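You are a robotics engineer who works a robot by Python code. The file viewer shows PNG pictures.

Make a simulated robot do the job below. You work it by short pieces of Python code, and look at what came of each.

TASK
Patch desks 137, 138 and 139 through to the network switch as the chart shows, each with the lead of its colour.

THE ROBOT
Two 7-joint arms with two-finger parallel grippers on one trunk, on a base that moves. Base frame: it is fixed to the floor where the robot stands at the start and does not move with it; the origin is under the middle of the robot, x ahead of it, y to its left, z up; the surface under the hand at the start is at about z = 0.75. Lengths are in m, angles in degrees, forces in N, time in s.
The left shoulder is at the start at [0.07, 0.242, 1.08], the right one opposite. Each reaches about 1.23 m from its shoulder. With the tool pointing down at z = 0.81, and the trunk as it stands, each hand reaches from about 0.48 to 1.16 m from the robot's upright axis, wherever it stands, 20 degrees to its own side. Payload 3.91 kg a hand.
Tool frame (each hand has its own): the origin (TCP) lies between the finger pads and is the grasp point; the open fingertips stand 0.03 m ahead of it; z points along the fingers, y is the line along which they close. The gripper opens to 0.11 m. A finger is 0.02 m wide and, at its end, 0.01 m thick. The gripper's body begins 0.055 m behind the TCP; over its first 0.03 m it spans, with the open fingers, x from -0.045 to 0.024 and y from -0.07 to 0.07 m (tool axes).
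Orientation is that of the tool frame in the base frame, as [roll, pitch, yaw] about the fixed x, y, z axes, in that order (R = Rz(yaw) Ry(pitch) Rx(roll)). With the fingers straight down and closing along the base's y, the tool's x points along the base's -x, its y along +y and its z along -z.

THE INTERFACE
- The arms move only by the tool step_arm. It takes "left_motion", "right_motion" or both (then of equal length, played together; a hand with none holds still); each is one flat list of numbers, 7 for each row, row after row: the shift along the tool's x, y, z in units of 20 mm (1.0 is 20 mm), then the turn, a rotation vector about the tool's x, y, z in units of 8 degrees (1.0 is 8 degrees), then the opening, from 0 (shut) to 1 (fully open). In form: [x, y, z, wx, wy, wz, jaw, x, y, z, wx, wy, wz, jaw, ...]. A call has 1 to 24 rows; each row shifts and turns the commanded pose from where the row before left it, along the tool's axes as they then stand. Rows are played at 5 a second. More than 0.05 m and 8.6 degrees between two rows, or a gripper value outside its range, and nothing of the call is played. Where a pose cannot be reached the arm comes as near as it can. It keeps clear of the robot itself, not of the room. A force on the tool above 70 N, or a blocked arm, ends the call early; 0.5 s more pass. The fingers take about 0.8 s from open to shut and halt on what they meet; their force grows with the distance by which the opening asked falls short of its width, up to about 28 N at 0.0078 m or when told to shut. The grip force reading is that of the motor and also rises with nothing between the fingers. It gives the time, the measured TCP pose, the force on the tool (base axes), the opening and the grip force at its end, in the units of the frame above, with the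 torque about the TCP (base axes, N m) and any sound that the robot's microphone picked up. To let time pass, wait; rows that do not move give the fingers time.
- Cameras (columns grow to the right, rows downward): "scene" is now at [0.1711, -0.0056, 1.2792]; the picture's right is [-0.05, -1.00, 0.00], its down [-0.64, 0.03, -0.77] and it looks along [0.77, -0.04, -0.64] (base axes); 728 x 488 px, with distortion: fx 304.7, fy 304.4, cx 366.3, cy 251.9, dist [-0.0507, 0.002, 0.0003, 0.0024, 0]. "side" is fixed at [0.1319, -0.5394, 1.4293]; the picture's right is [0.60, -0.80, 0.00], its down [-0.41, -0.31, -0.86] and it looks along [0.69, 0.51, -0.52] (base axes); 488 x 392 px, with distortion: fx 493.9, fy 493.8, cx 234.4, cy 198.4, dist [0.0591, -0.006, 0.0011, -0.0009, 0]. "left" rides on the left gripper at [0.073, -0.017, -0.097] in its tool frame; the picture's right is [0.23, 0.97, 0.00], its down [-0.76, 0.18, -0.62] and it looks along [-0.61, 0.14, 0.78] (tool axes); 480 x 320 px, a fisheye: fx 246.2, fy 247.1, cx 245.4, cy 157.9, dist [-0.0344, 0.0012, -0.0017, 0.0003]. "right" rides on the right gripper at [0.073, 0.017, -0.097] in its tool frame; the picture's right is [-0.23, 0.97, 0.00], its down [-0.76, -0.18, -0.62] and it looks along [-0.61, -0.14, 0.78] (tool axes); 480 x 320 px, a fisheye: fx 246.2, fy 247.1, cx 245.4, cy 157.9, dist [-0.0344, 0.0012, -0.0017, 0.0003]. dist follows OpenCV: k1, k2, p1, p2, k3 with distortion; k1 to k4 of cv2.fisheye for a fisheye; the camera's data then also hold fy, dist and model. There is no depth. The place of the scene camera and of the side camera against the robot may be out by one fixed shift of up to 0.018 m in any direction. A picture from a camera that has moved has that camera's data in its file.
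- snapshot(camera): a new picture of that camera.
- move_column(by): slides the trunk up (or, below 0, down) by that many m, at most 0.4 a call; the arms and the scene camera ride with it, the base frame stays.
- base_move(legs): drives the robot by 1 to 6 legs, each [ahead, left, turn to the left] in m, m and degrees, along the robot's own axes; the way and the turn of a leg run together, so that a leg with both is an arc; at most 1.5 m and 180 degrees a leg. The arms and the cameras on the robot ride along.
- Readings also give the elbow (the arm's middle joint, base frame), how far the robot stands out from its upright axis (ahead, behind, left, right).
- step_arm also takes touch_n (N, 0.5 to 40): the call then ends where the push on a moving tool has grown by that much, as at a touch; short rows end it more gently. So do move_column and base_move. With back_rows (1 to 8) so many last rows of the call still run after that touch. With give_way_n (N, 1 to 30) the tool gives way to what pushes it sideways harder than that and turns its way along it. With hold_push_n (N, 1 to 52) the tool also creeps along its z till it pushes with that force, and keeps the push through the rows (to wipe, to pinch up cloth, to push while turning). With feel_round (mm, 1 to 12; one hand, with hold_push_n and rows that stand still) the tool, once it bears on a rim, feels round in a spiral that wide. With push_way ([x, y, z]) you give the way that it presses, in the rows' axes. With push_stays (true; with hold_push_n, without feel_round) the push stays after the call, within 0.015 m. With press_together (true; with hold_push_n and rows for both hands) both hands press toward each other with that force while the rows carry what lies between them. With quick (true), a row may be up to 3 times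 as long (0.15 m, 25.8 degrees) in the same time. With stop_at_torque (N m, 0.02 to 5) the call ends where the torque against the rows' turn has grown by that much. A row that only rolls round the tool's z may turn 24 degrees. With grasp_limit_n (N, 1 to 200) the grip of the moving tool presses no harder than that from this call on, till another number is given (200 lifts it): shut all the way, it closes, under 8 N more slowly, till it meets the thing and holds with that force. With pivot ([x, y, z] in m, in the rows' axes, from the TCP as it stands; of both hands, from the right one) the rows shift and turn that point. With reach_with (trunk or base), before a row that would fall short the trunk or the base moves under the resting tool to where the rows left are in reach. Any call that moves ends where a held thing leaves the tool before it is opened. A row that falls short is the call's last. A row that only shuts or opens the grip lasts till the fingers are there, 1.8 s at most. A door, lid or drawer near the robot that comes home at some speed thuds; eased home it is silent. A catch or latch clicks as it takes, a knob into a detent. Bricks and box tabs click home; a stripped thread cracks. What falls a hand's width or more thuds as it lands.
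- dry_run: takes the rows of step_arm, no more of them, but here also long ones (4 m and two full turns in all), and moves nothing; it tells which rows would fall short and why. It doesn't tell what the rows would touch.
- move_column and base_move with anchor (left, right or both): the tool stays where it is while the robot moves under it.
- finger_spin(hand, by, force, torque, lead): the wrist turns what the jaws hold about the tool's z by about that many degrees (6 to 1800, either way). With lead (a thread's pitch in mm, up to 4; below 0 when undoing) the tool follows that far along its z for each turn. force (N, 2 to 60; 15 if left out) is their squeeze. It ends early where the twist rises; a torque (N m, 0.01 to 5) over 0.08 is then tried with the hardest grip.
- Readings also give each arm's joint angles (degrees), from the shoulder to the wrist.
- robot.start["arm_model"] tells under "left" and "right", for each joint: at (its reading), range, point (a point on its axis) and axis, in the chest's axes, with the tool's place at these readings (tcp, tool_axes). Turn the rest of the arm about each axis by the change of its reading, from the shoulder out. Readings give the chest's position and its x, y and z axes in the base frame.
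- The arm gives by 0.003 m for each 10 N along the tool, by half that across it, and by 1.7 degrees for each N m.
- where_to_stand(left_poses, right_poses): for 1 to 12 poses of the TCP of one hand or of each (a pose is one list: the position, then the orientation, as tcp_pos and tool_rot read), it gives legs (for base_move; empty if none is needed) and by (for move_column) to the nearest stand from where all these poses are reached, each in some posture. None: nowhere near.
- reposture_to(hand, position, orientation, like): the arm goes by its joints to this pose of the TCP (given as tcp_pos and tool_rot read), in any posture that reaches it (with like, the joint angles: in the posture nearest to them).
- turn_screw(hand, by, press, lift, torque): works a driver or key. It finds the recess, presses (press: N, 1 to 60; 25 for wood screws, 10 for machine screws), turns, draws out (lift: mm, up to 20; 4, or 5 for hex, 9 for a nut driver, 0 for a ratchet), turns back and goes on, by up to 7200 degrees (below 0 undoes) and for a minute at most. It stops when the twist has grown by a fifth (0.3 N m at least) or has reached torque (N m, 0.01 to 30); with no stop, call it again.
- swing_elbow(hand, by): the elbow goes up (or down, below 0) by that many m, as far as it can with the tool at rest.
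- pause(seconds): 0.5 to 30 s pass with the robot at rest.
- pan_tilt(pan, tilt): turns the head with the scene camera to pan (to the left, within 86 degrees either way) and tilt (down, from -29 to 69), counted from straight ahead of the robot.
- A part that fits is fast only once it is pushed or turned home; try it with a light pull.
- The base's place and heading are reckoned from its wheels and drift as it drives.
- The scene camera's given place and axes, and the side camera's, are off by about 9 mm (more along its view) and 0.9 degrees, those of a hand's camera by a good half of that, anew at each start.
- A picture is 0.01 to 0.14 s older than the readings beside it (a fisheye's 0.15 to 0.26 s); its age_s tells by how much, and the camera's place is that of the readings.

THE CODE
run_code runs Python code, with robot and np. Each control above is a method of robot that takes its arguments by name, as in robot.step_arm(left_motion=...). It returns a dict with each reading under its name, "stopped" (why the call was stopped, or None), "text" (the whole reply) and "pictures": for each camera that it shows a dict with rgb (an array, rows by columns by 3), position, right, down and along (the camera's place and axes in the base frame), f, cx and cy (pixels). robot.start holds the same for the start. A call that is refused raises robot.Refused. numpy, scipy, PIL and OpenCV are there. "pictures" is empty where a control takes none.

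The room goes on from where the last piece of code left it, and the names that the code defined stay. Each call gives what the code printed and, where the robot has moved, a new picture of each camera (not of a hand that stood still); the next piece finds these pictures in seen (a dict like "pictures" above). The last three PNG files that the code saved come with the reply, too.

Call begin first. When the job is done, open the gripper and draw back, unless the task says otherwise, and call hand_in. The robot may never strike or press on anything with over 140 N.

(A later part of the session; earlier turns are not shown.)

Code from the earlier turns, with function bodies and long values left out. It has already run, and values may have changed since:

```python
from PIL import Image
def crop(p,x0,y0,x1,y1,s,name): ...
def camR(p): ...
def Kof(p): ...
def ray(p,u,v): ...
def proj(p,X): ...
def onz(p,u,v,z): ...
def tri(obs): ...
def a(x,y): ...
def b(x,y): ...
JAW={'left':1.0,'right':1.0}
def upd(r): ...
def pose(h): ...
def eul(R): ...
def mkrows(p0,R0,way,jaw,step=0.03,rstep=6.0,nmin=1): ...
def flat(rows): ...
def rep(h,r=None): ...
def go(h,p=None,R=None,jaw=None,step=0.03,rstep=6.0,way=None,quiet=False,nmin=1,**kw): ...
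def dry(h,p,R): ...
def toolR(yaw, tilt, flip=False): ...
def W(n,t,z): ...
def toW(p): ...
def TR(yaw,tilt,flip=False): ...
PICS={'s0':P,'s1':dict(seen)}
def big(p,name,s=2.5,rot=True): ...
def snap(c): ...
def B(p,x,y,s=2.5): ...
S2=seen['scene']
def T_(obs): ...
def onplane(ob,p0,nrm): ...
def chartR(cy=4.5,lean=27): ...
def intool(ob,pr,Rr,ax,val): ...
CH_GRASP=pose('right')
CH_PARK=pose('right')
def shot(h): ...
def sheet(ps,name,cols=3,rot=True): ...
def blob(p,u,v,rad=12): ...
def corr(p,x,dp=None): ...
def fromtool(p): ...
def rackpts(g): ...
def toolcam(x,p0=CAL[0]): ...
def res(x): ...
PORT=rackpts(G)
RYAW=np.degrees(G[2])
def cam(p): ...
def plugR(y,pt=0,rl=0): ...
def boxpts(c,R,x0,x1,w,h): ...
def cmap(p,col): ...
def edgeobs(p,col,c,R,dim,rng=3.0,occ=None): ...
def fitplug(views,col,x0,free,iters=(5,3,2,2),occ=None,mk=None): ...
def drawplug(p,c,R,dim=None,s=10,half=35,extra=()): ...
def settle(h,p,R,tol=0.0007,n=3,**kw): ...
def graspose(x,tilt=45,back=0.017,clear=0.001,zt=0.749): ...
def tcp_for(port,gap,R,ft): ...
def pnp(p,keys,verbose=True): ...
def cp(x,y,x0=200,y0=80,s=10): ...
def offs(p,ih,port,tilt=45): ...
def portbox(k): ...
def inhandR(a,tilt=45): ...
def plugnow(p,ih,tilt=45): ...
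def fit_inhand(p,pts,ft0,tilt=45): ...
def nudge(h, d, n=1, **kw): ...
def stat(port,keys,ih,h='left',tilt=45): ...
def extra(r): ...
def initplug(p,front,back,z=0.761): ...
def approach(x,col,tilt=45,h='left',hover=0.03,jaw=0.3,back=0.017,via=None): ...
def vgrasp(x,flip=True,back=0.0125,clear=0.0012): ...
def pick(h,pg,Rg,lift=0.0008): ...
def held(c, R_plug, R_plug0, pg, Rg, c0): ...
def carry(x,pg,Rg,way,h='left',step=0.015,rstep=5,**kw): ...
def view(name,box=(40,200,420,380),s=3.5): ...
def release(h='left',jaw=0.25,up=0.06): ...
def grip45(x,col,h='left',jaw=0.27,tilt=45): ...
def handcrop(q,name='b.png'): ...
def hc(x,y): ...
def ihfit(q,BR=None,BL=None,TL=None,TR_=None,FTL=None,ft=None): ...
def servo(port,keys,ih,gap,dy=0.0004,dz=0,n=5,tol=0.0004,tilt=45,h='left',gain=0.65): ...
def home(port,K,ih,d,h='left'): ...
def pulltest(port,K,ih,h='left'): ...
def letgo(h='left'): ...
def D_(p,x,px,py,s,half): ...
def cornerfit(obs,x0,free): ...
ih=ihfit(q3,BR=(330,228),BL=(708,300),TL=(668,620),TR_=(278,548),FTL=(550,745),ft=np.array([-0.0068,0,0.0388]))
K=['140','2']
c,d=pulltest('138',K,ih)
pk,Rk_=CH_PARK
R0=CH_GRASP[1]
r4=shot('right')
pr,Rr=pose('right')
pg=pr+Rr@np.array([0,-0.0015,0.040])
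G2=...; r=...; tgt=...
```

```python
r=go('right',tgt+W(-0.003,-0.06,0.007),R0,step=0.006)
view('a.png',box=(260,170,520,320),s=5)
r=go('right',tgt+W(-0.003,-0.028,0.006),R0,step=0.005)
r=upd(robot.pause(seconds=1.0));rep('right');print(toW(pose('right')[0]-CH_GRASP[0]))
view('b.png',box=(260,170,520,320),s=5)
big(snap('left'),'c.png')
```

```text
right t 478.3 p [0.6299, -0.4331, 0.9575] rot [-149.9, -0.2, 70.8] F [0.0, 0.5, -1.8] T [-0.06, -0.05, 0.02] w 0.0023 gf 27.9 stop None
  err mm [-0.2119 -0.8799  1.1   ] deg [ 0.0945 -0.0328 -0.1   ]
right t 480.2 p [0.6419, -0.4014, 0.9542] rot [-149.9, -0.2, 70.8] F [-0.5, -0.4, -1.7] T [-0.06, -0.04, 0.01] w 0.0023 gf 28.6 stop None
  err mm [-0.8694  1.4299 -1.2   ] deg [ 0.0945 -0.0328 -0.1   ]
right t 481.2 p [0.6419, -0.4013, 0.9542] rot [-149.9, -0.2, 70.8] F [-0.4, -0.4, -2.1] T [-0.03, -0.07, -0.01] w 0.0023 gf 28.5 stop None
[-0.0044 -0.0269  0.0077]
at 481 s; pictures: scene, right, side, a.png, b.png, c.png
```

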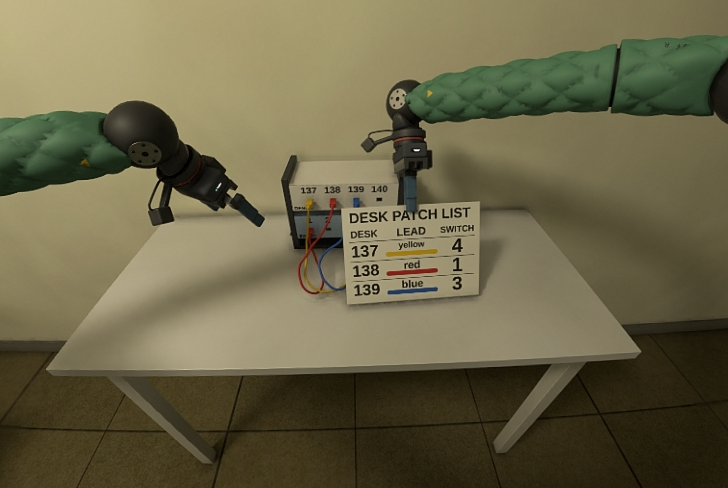

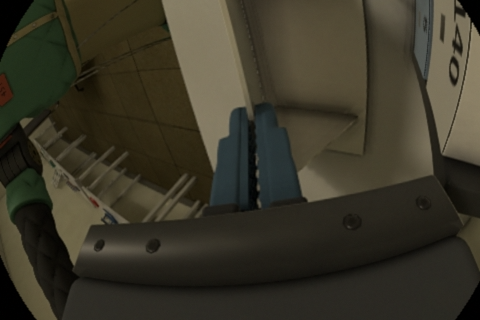

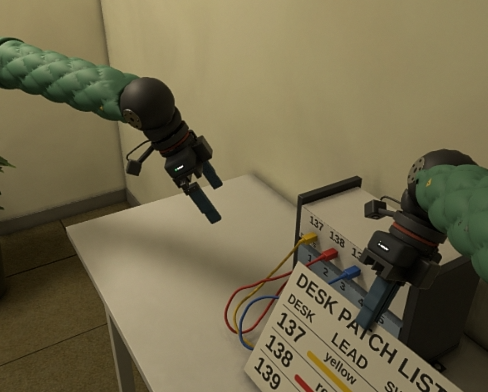

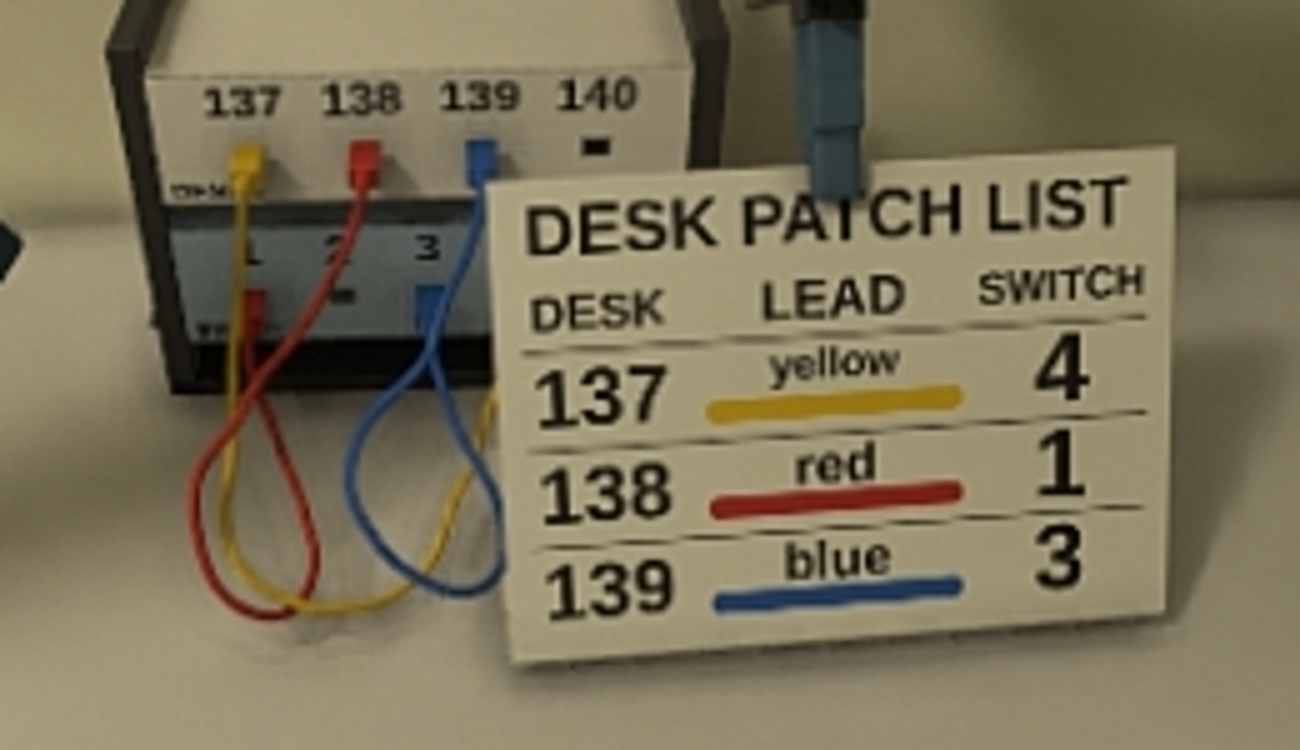

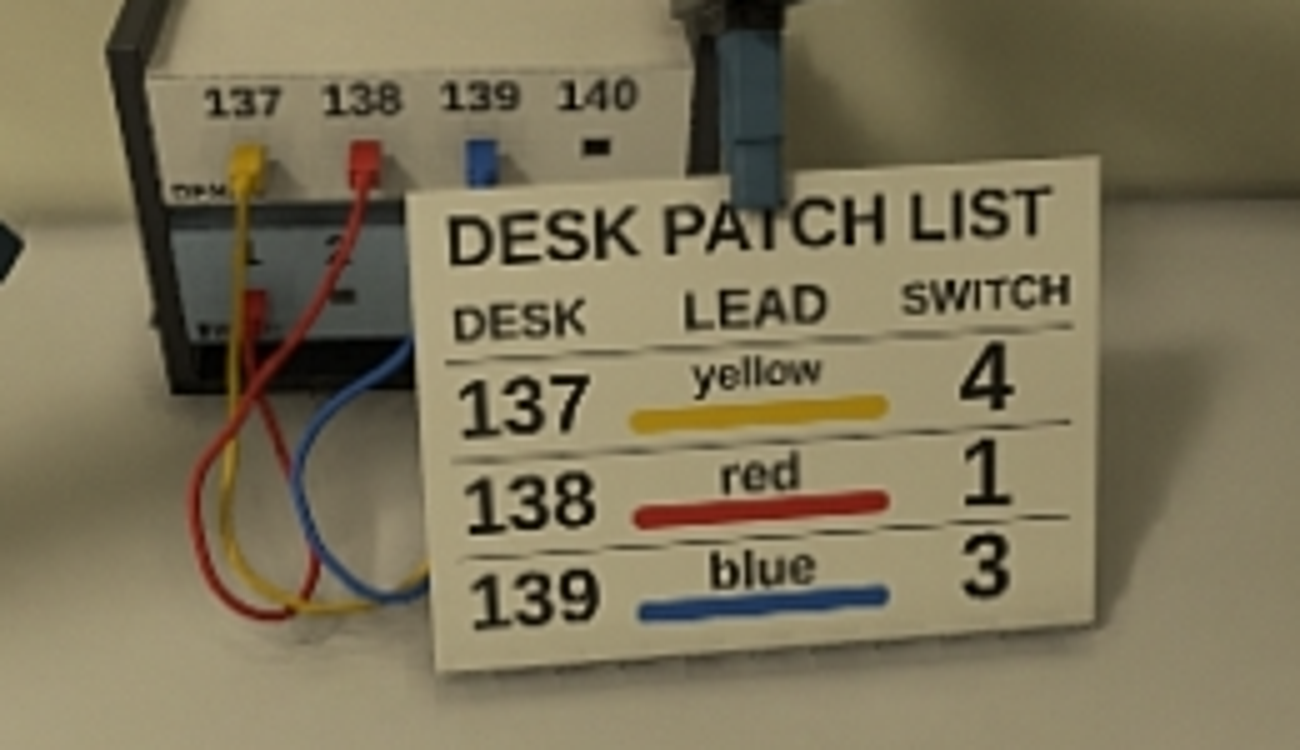

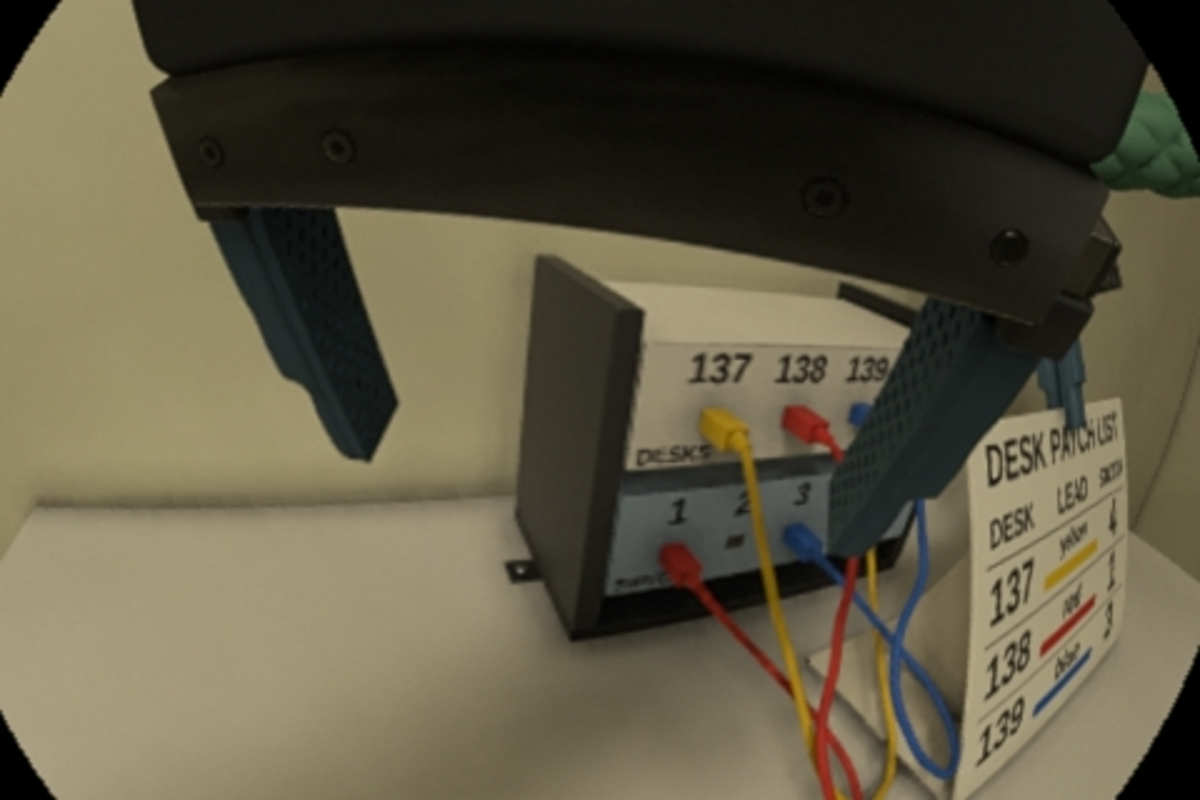

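```python
r=go('right',tgt+W(-0.004,-0.02,0.004),R0,step=0.004)
for k in range(8):
    r=upd(robot.pause(seconds=0.5));print(toW(pose('right')[0]-CH_GRASP[0]),r['right_ft_force'])
    if r['right_ft_force'][2]>0.5 or pose('right')[0][2]<G2[0][2]-0.002: break
    r=nudge('right',[0,0,-0.0012],n=2)
pk2=pose('right')[0]
r=go('right',jaw=0.3,nmin=3,quiet=True)
r=go('right',pk2-0.08*R0[:,2],R0,step=0.012);print(extra(r))
r=go('right',way=[(W(0.74,-0.2,1.10),R0),(W(0.58,-0.38,1.14),TR(-20,0))],jaw=1.0)
r=upd(robot.pause(seconds=3))
fin=snap('scene');view('b.png',box=(260,170,520,320),s=5)
```

```text
right t 482.0 p [0.6444, -0.3947, 0.9531] rot [-149.9, -0.2, 70.8] F [0.0, 0.1, -1.6] T [-0.01, -0.03, 0.03] w 0.0023 gf 28.5 stop None
  err mm [-0.6153  0.3867 -0.3   ] deg [ 0.0945 -0.0328 -0.1   ]
[-0.0047 -0.0197  0.0067] [0.2, 1.1, -1.5]
[-0.0021 -0.0201  0.0074] [0.0, -1.0, -1.7]
[-0.0031 -0.0215  0.006 ] [1.3, 0.9, -1.6]
[-0.0028 -0.0213  0.0044] [0.6, -0.4, -1.4]
[-0.0039 -0.0213  0.0038] [0.1, 0.2, -1.3]
[-0.0037 -0.0201  0.0027] [0.1, 0.0, 1.4]
right t 491.6 p [0.6834, -0.4076, 1.0166] rot [-150.0, 0.1, 71.1] F [-1.3, -0.4, 0.1] T [0.03, 0.01, -0.01] w 0.0335 gf 0.1 stop None
  err mm [ 0.3274  0.9424 -1.812 ] deg [-0.2217 -0.0294  0.2   ]
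["right joints allow a turn about the tool's z of: [230.0, -130.0]"]
right t 495.7 p [0.3809, -0.5805, 1.1394] rot [179.9, -0.2, 136.3] F [0.6, 0.3, -1.2] T [0.01, 0.0, 0.0] w 0.1095 gf 0.1 stop None
  err mm [-1.4916 -2.074  -0.6   ] deg [ 0.2102  0.0762 -0.4002]
at 499 s; pictures: scene, right, side, b.png
```

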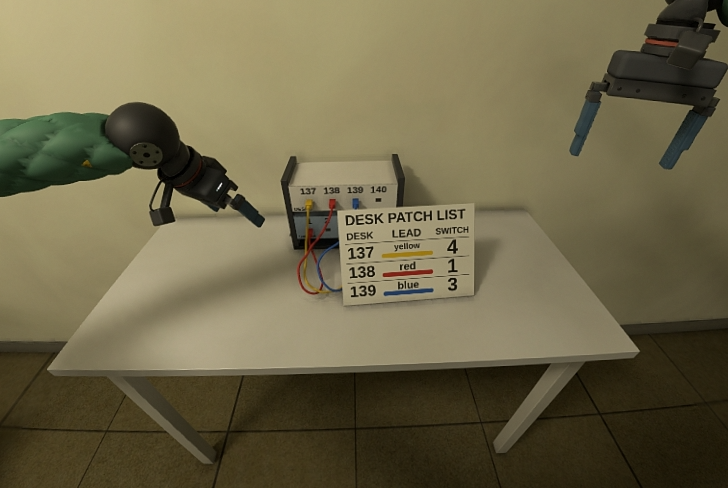

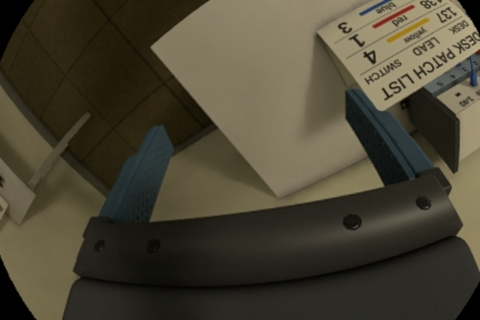

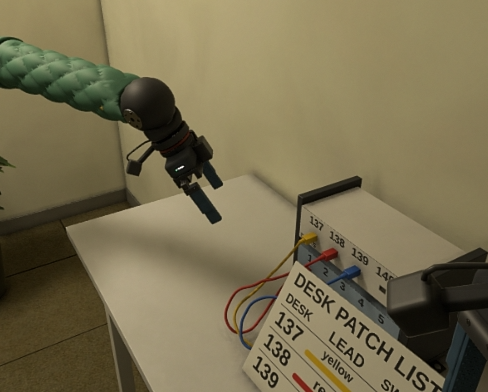

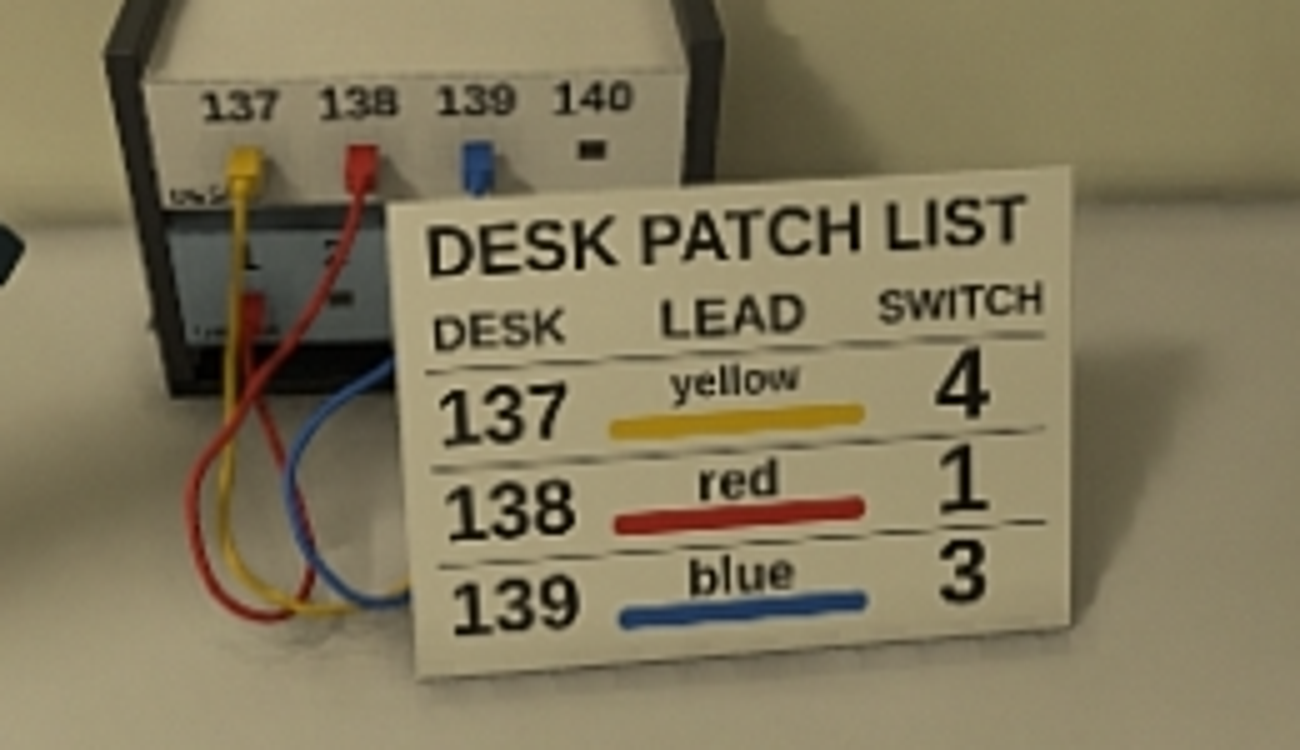

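```python
for nm,o,n_ in [('BL',(334.2,303),(260+418/5,170+681/5)),('BR',(465,291.5),(260+1070/5,170+624/5))]:
    print(nm,toW(onz(fin,*n_,0.752)-onz(S2,*o,0.752)))
r=go('left',W(0.755,0.19,0.975),TR(-48,12),jaw=1.0)
q=cam(shot('left'));big(q,'a.png')
ims=[drawplug(q,PORT[k],plugR(RYAW),s=8,half=22) for k in ['137','138','139','1','3','4']]
Image.fromarray(np.vstack([np.hstack(ims[:3]),np.hstack(ims[3:])])).save('b.png')
```

```text
BL [-0.0044 -0.0202  0.    ]
BR [-0.005  -0.0214  0.    ]
left t 500.1 p [0.7713, -0.124, 0.9747] rot [-179.7, 12.3, 108.5] F [-0.3, -0.1, -0.1] T [0.02, 0.01, -0.02] w 0.1097 gf 0.0 stop None
  err mm [ 2.7193  0.132  -0.3   ] deg [-0.3779  0.1823 -0.2631]
at 501 s; pictures: scene, left, side, a.png, b.png
```

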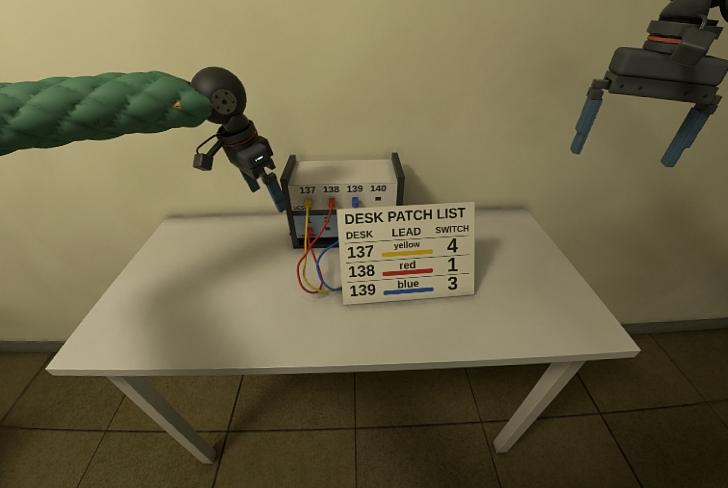

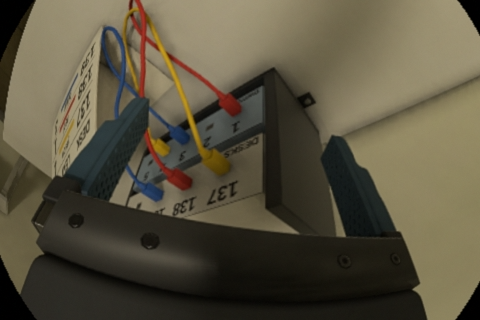

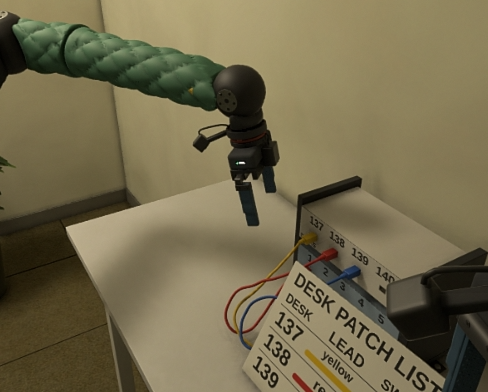

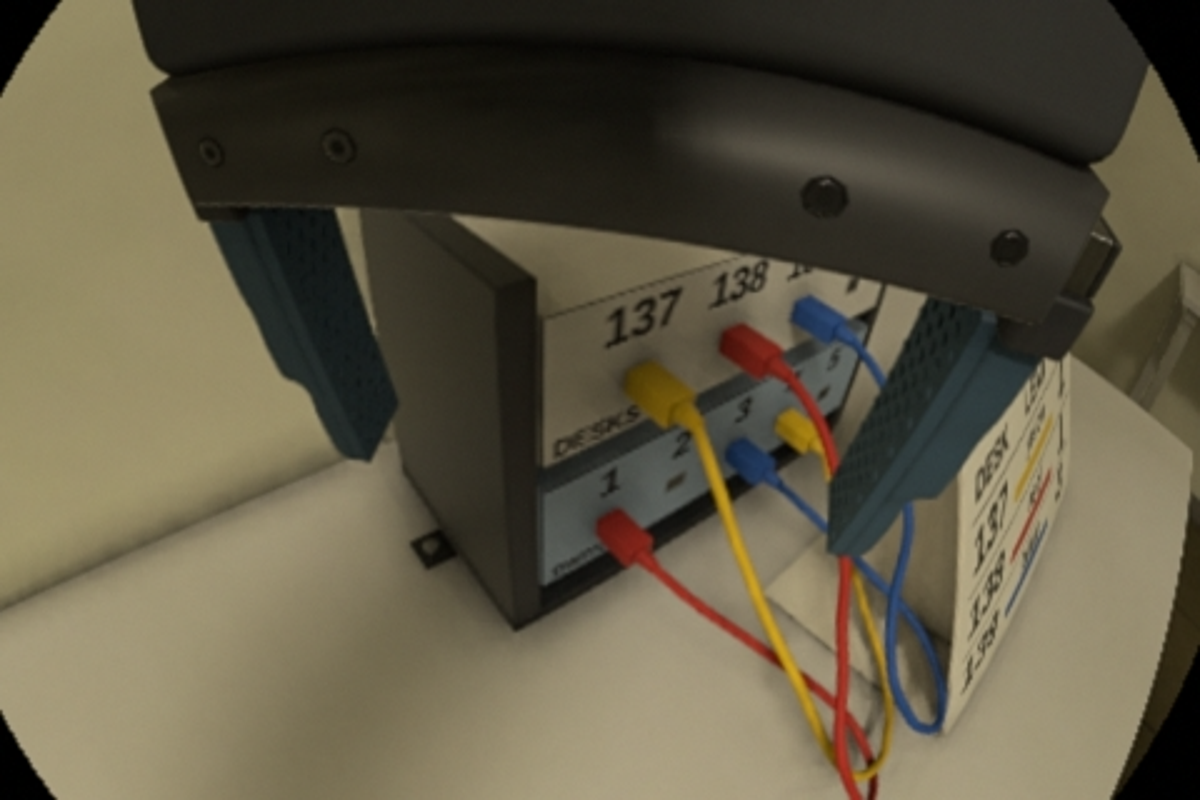

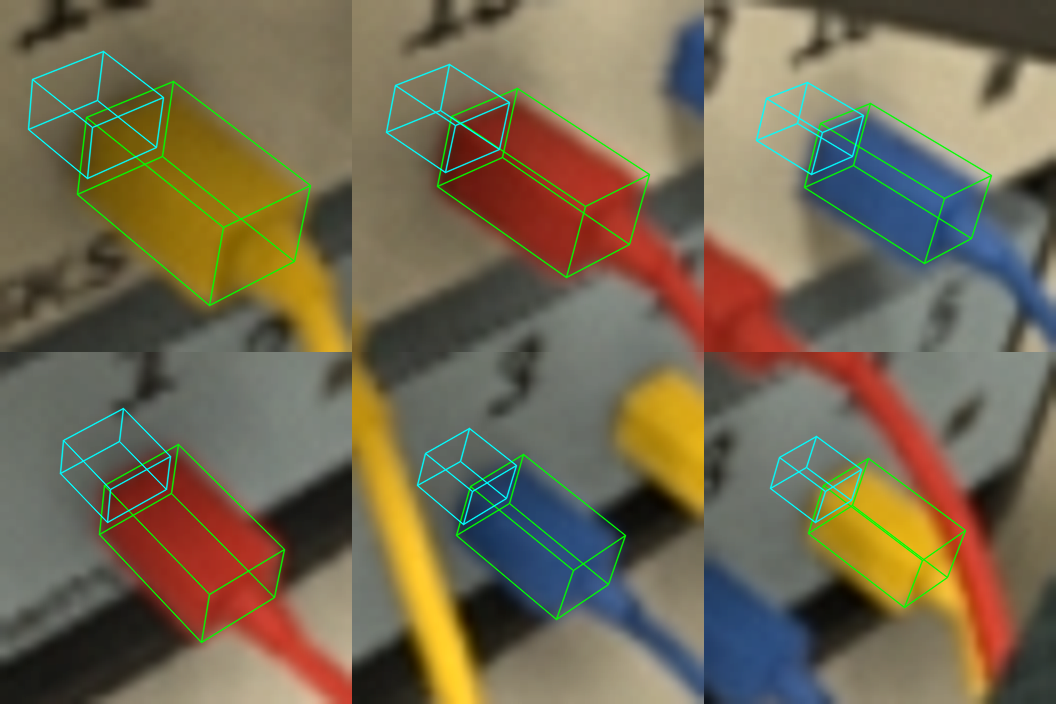

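```python
r=go('left',way=[(W(0.70,0.26,1.04),TR(-30,10)),(W(0.60,0.32,1.14),TR(0,0))],jaw=1.0)
r=upd(robot.pause(seconds=4));print(r['text'])
view('a.png',box=(260,140,520,320),s=4)
```

```text
left t 503.7 p [0.6772, 0.056, 1.1406] rot [179.9, -0.2, 156.9] F [-0.2, -0.9, 0.2] T [0.01, 0.02, 0.0] w 0.1097 gf 0.1 stop None
  err mm [-0.4424 -0.5755  0.6   ] deg [0.1707 0.1444 0.1998]
clock: 507.7
left_tcp_pos: [0.6772, 0.0557, 1.1404]
left_tool_rot: [179.9, -0.2, 156.9]
left_ft_force: [0.3, 0.5, 0.0]
left_mean force: [0.05, -0.08, -0.06]
left_ft_torque: [-0.03, -0.01, -0.02]
left_width: 0.1097
left_gripper_force: 0.0
left_joint angles: [126.8, 63.1, -102.7, 119.8, -65.9, 99.4, -123.4]
left_elbow: [0.5513, 0.5369, 1.2381]
right_tcp_pos: [0.381, -0.5785, 1.1404]
right_tool_rot: [179.7, 0.2, 136.6]
right_ft_force: [0.5, 0.2, 0.1]
right_mean force: [-0.13, -0.01, 0.06]
right_ft_torque: [-0.02, 0.03, 0.02]
right_width: 0.1095
right_gripper_force: 0.1
right_joint angles: [125.9, 71.0, -100.0, 121.1, -67.8, 103.9, -107.9]
right_elbow: [-0.0663, -0.7751, 1.1965]
trunk travel left (down, up): [-0.525, 0.415]
robot x, y, heading: [-0.0007, 0.0039, -22.8]
stands out: [0.661, 0.27, 0.796, 0.829]
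chest position: [0.0089, -0.0034, 1.0777]
chest axes: [[0.9202, -0.3913, -0.007], [0.3913, 0.9203, 0.0004], [0.0063, -0.0031, 1.0]]
head pan, tilt: [-2.7, 39.4]
at 508 s; pictures: scene, left, side, a.png
```

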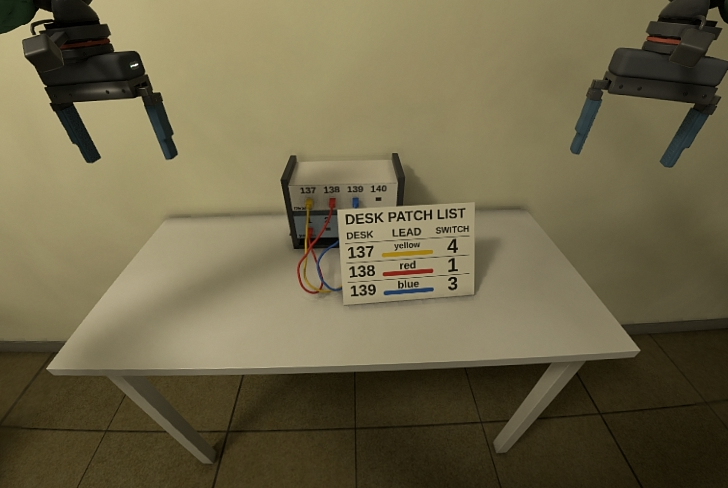

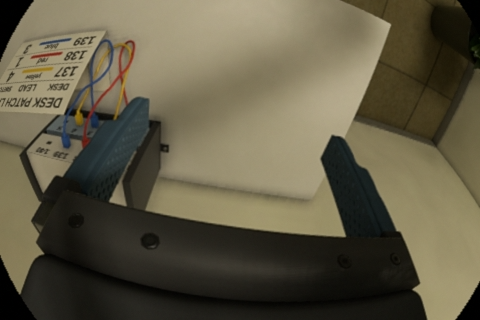

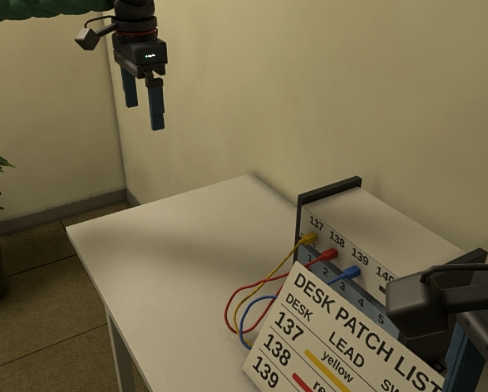

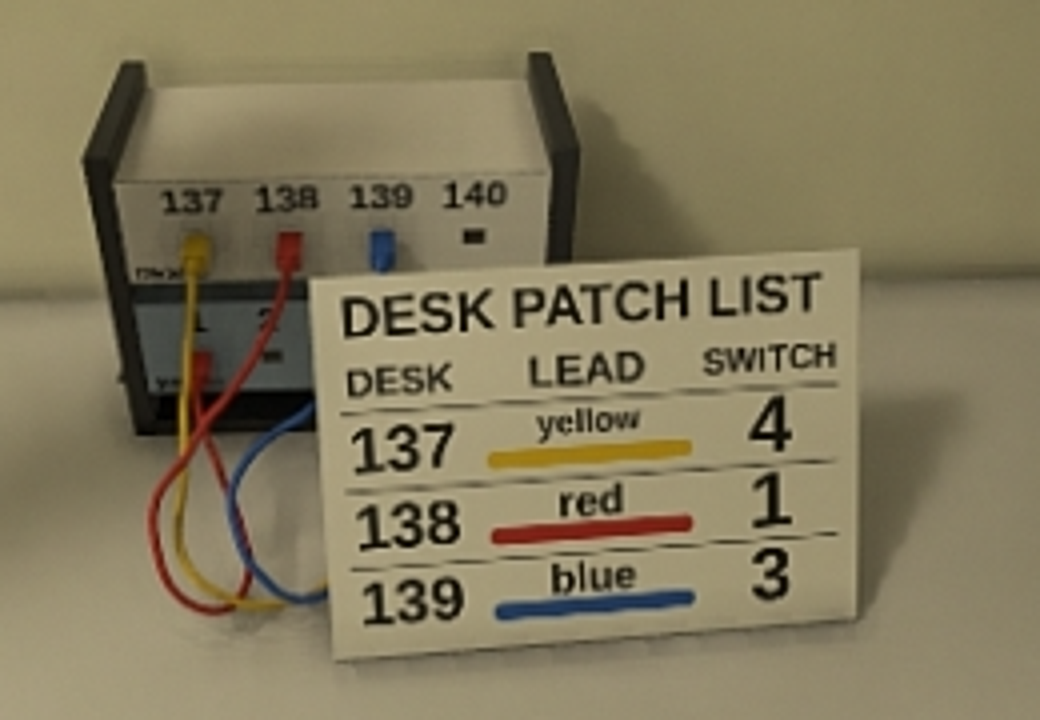

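Request:
hand_in()

```text
Handed in.
```

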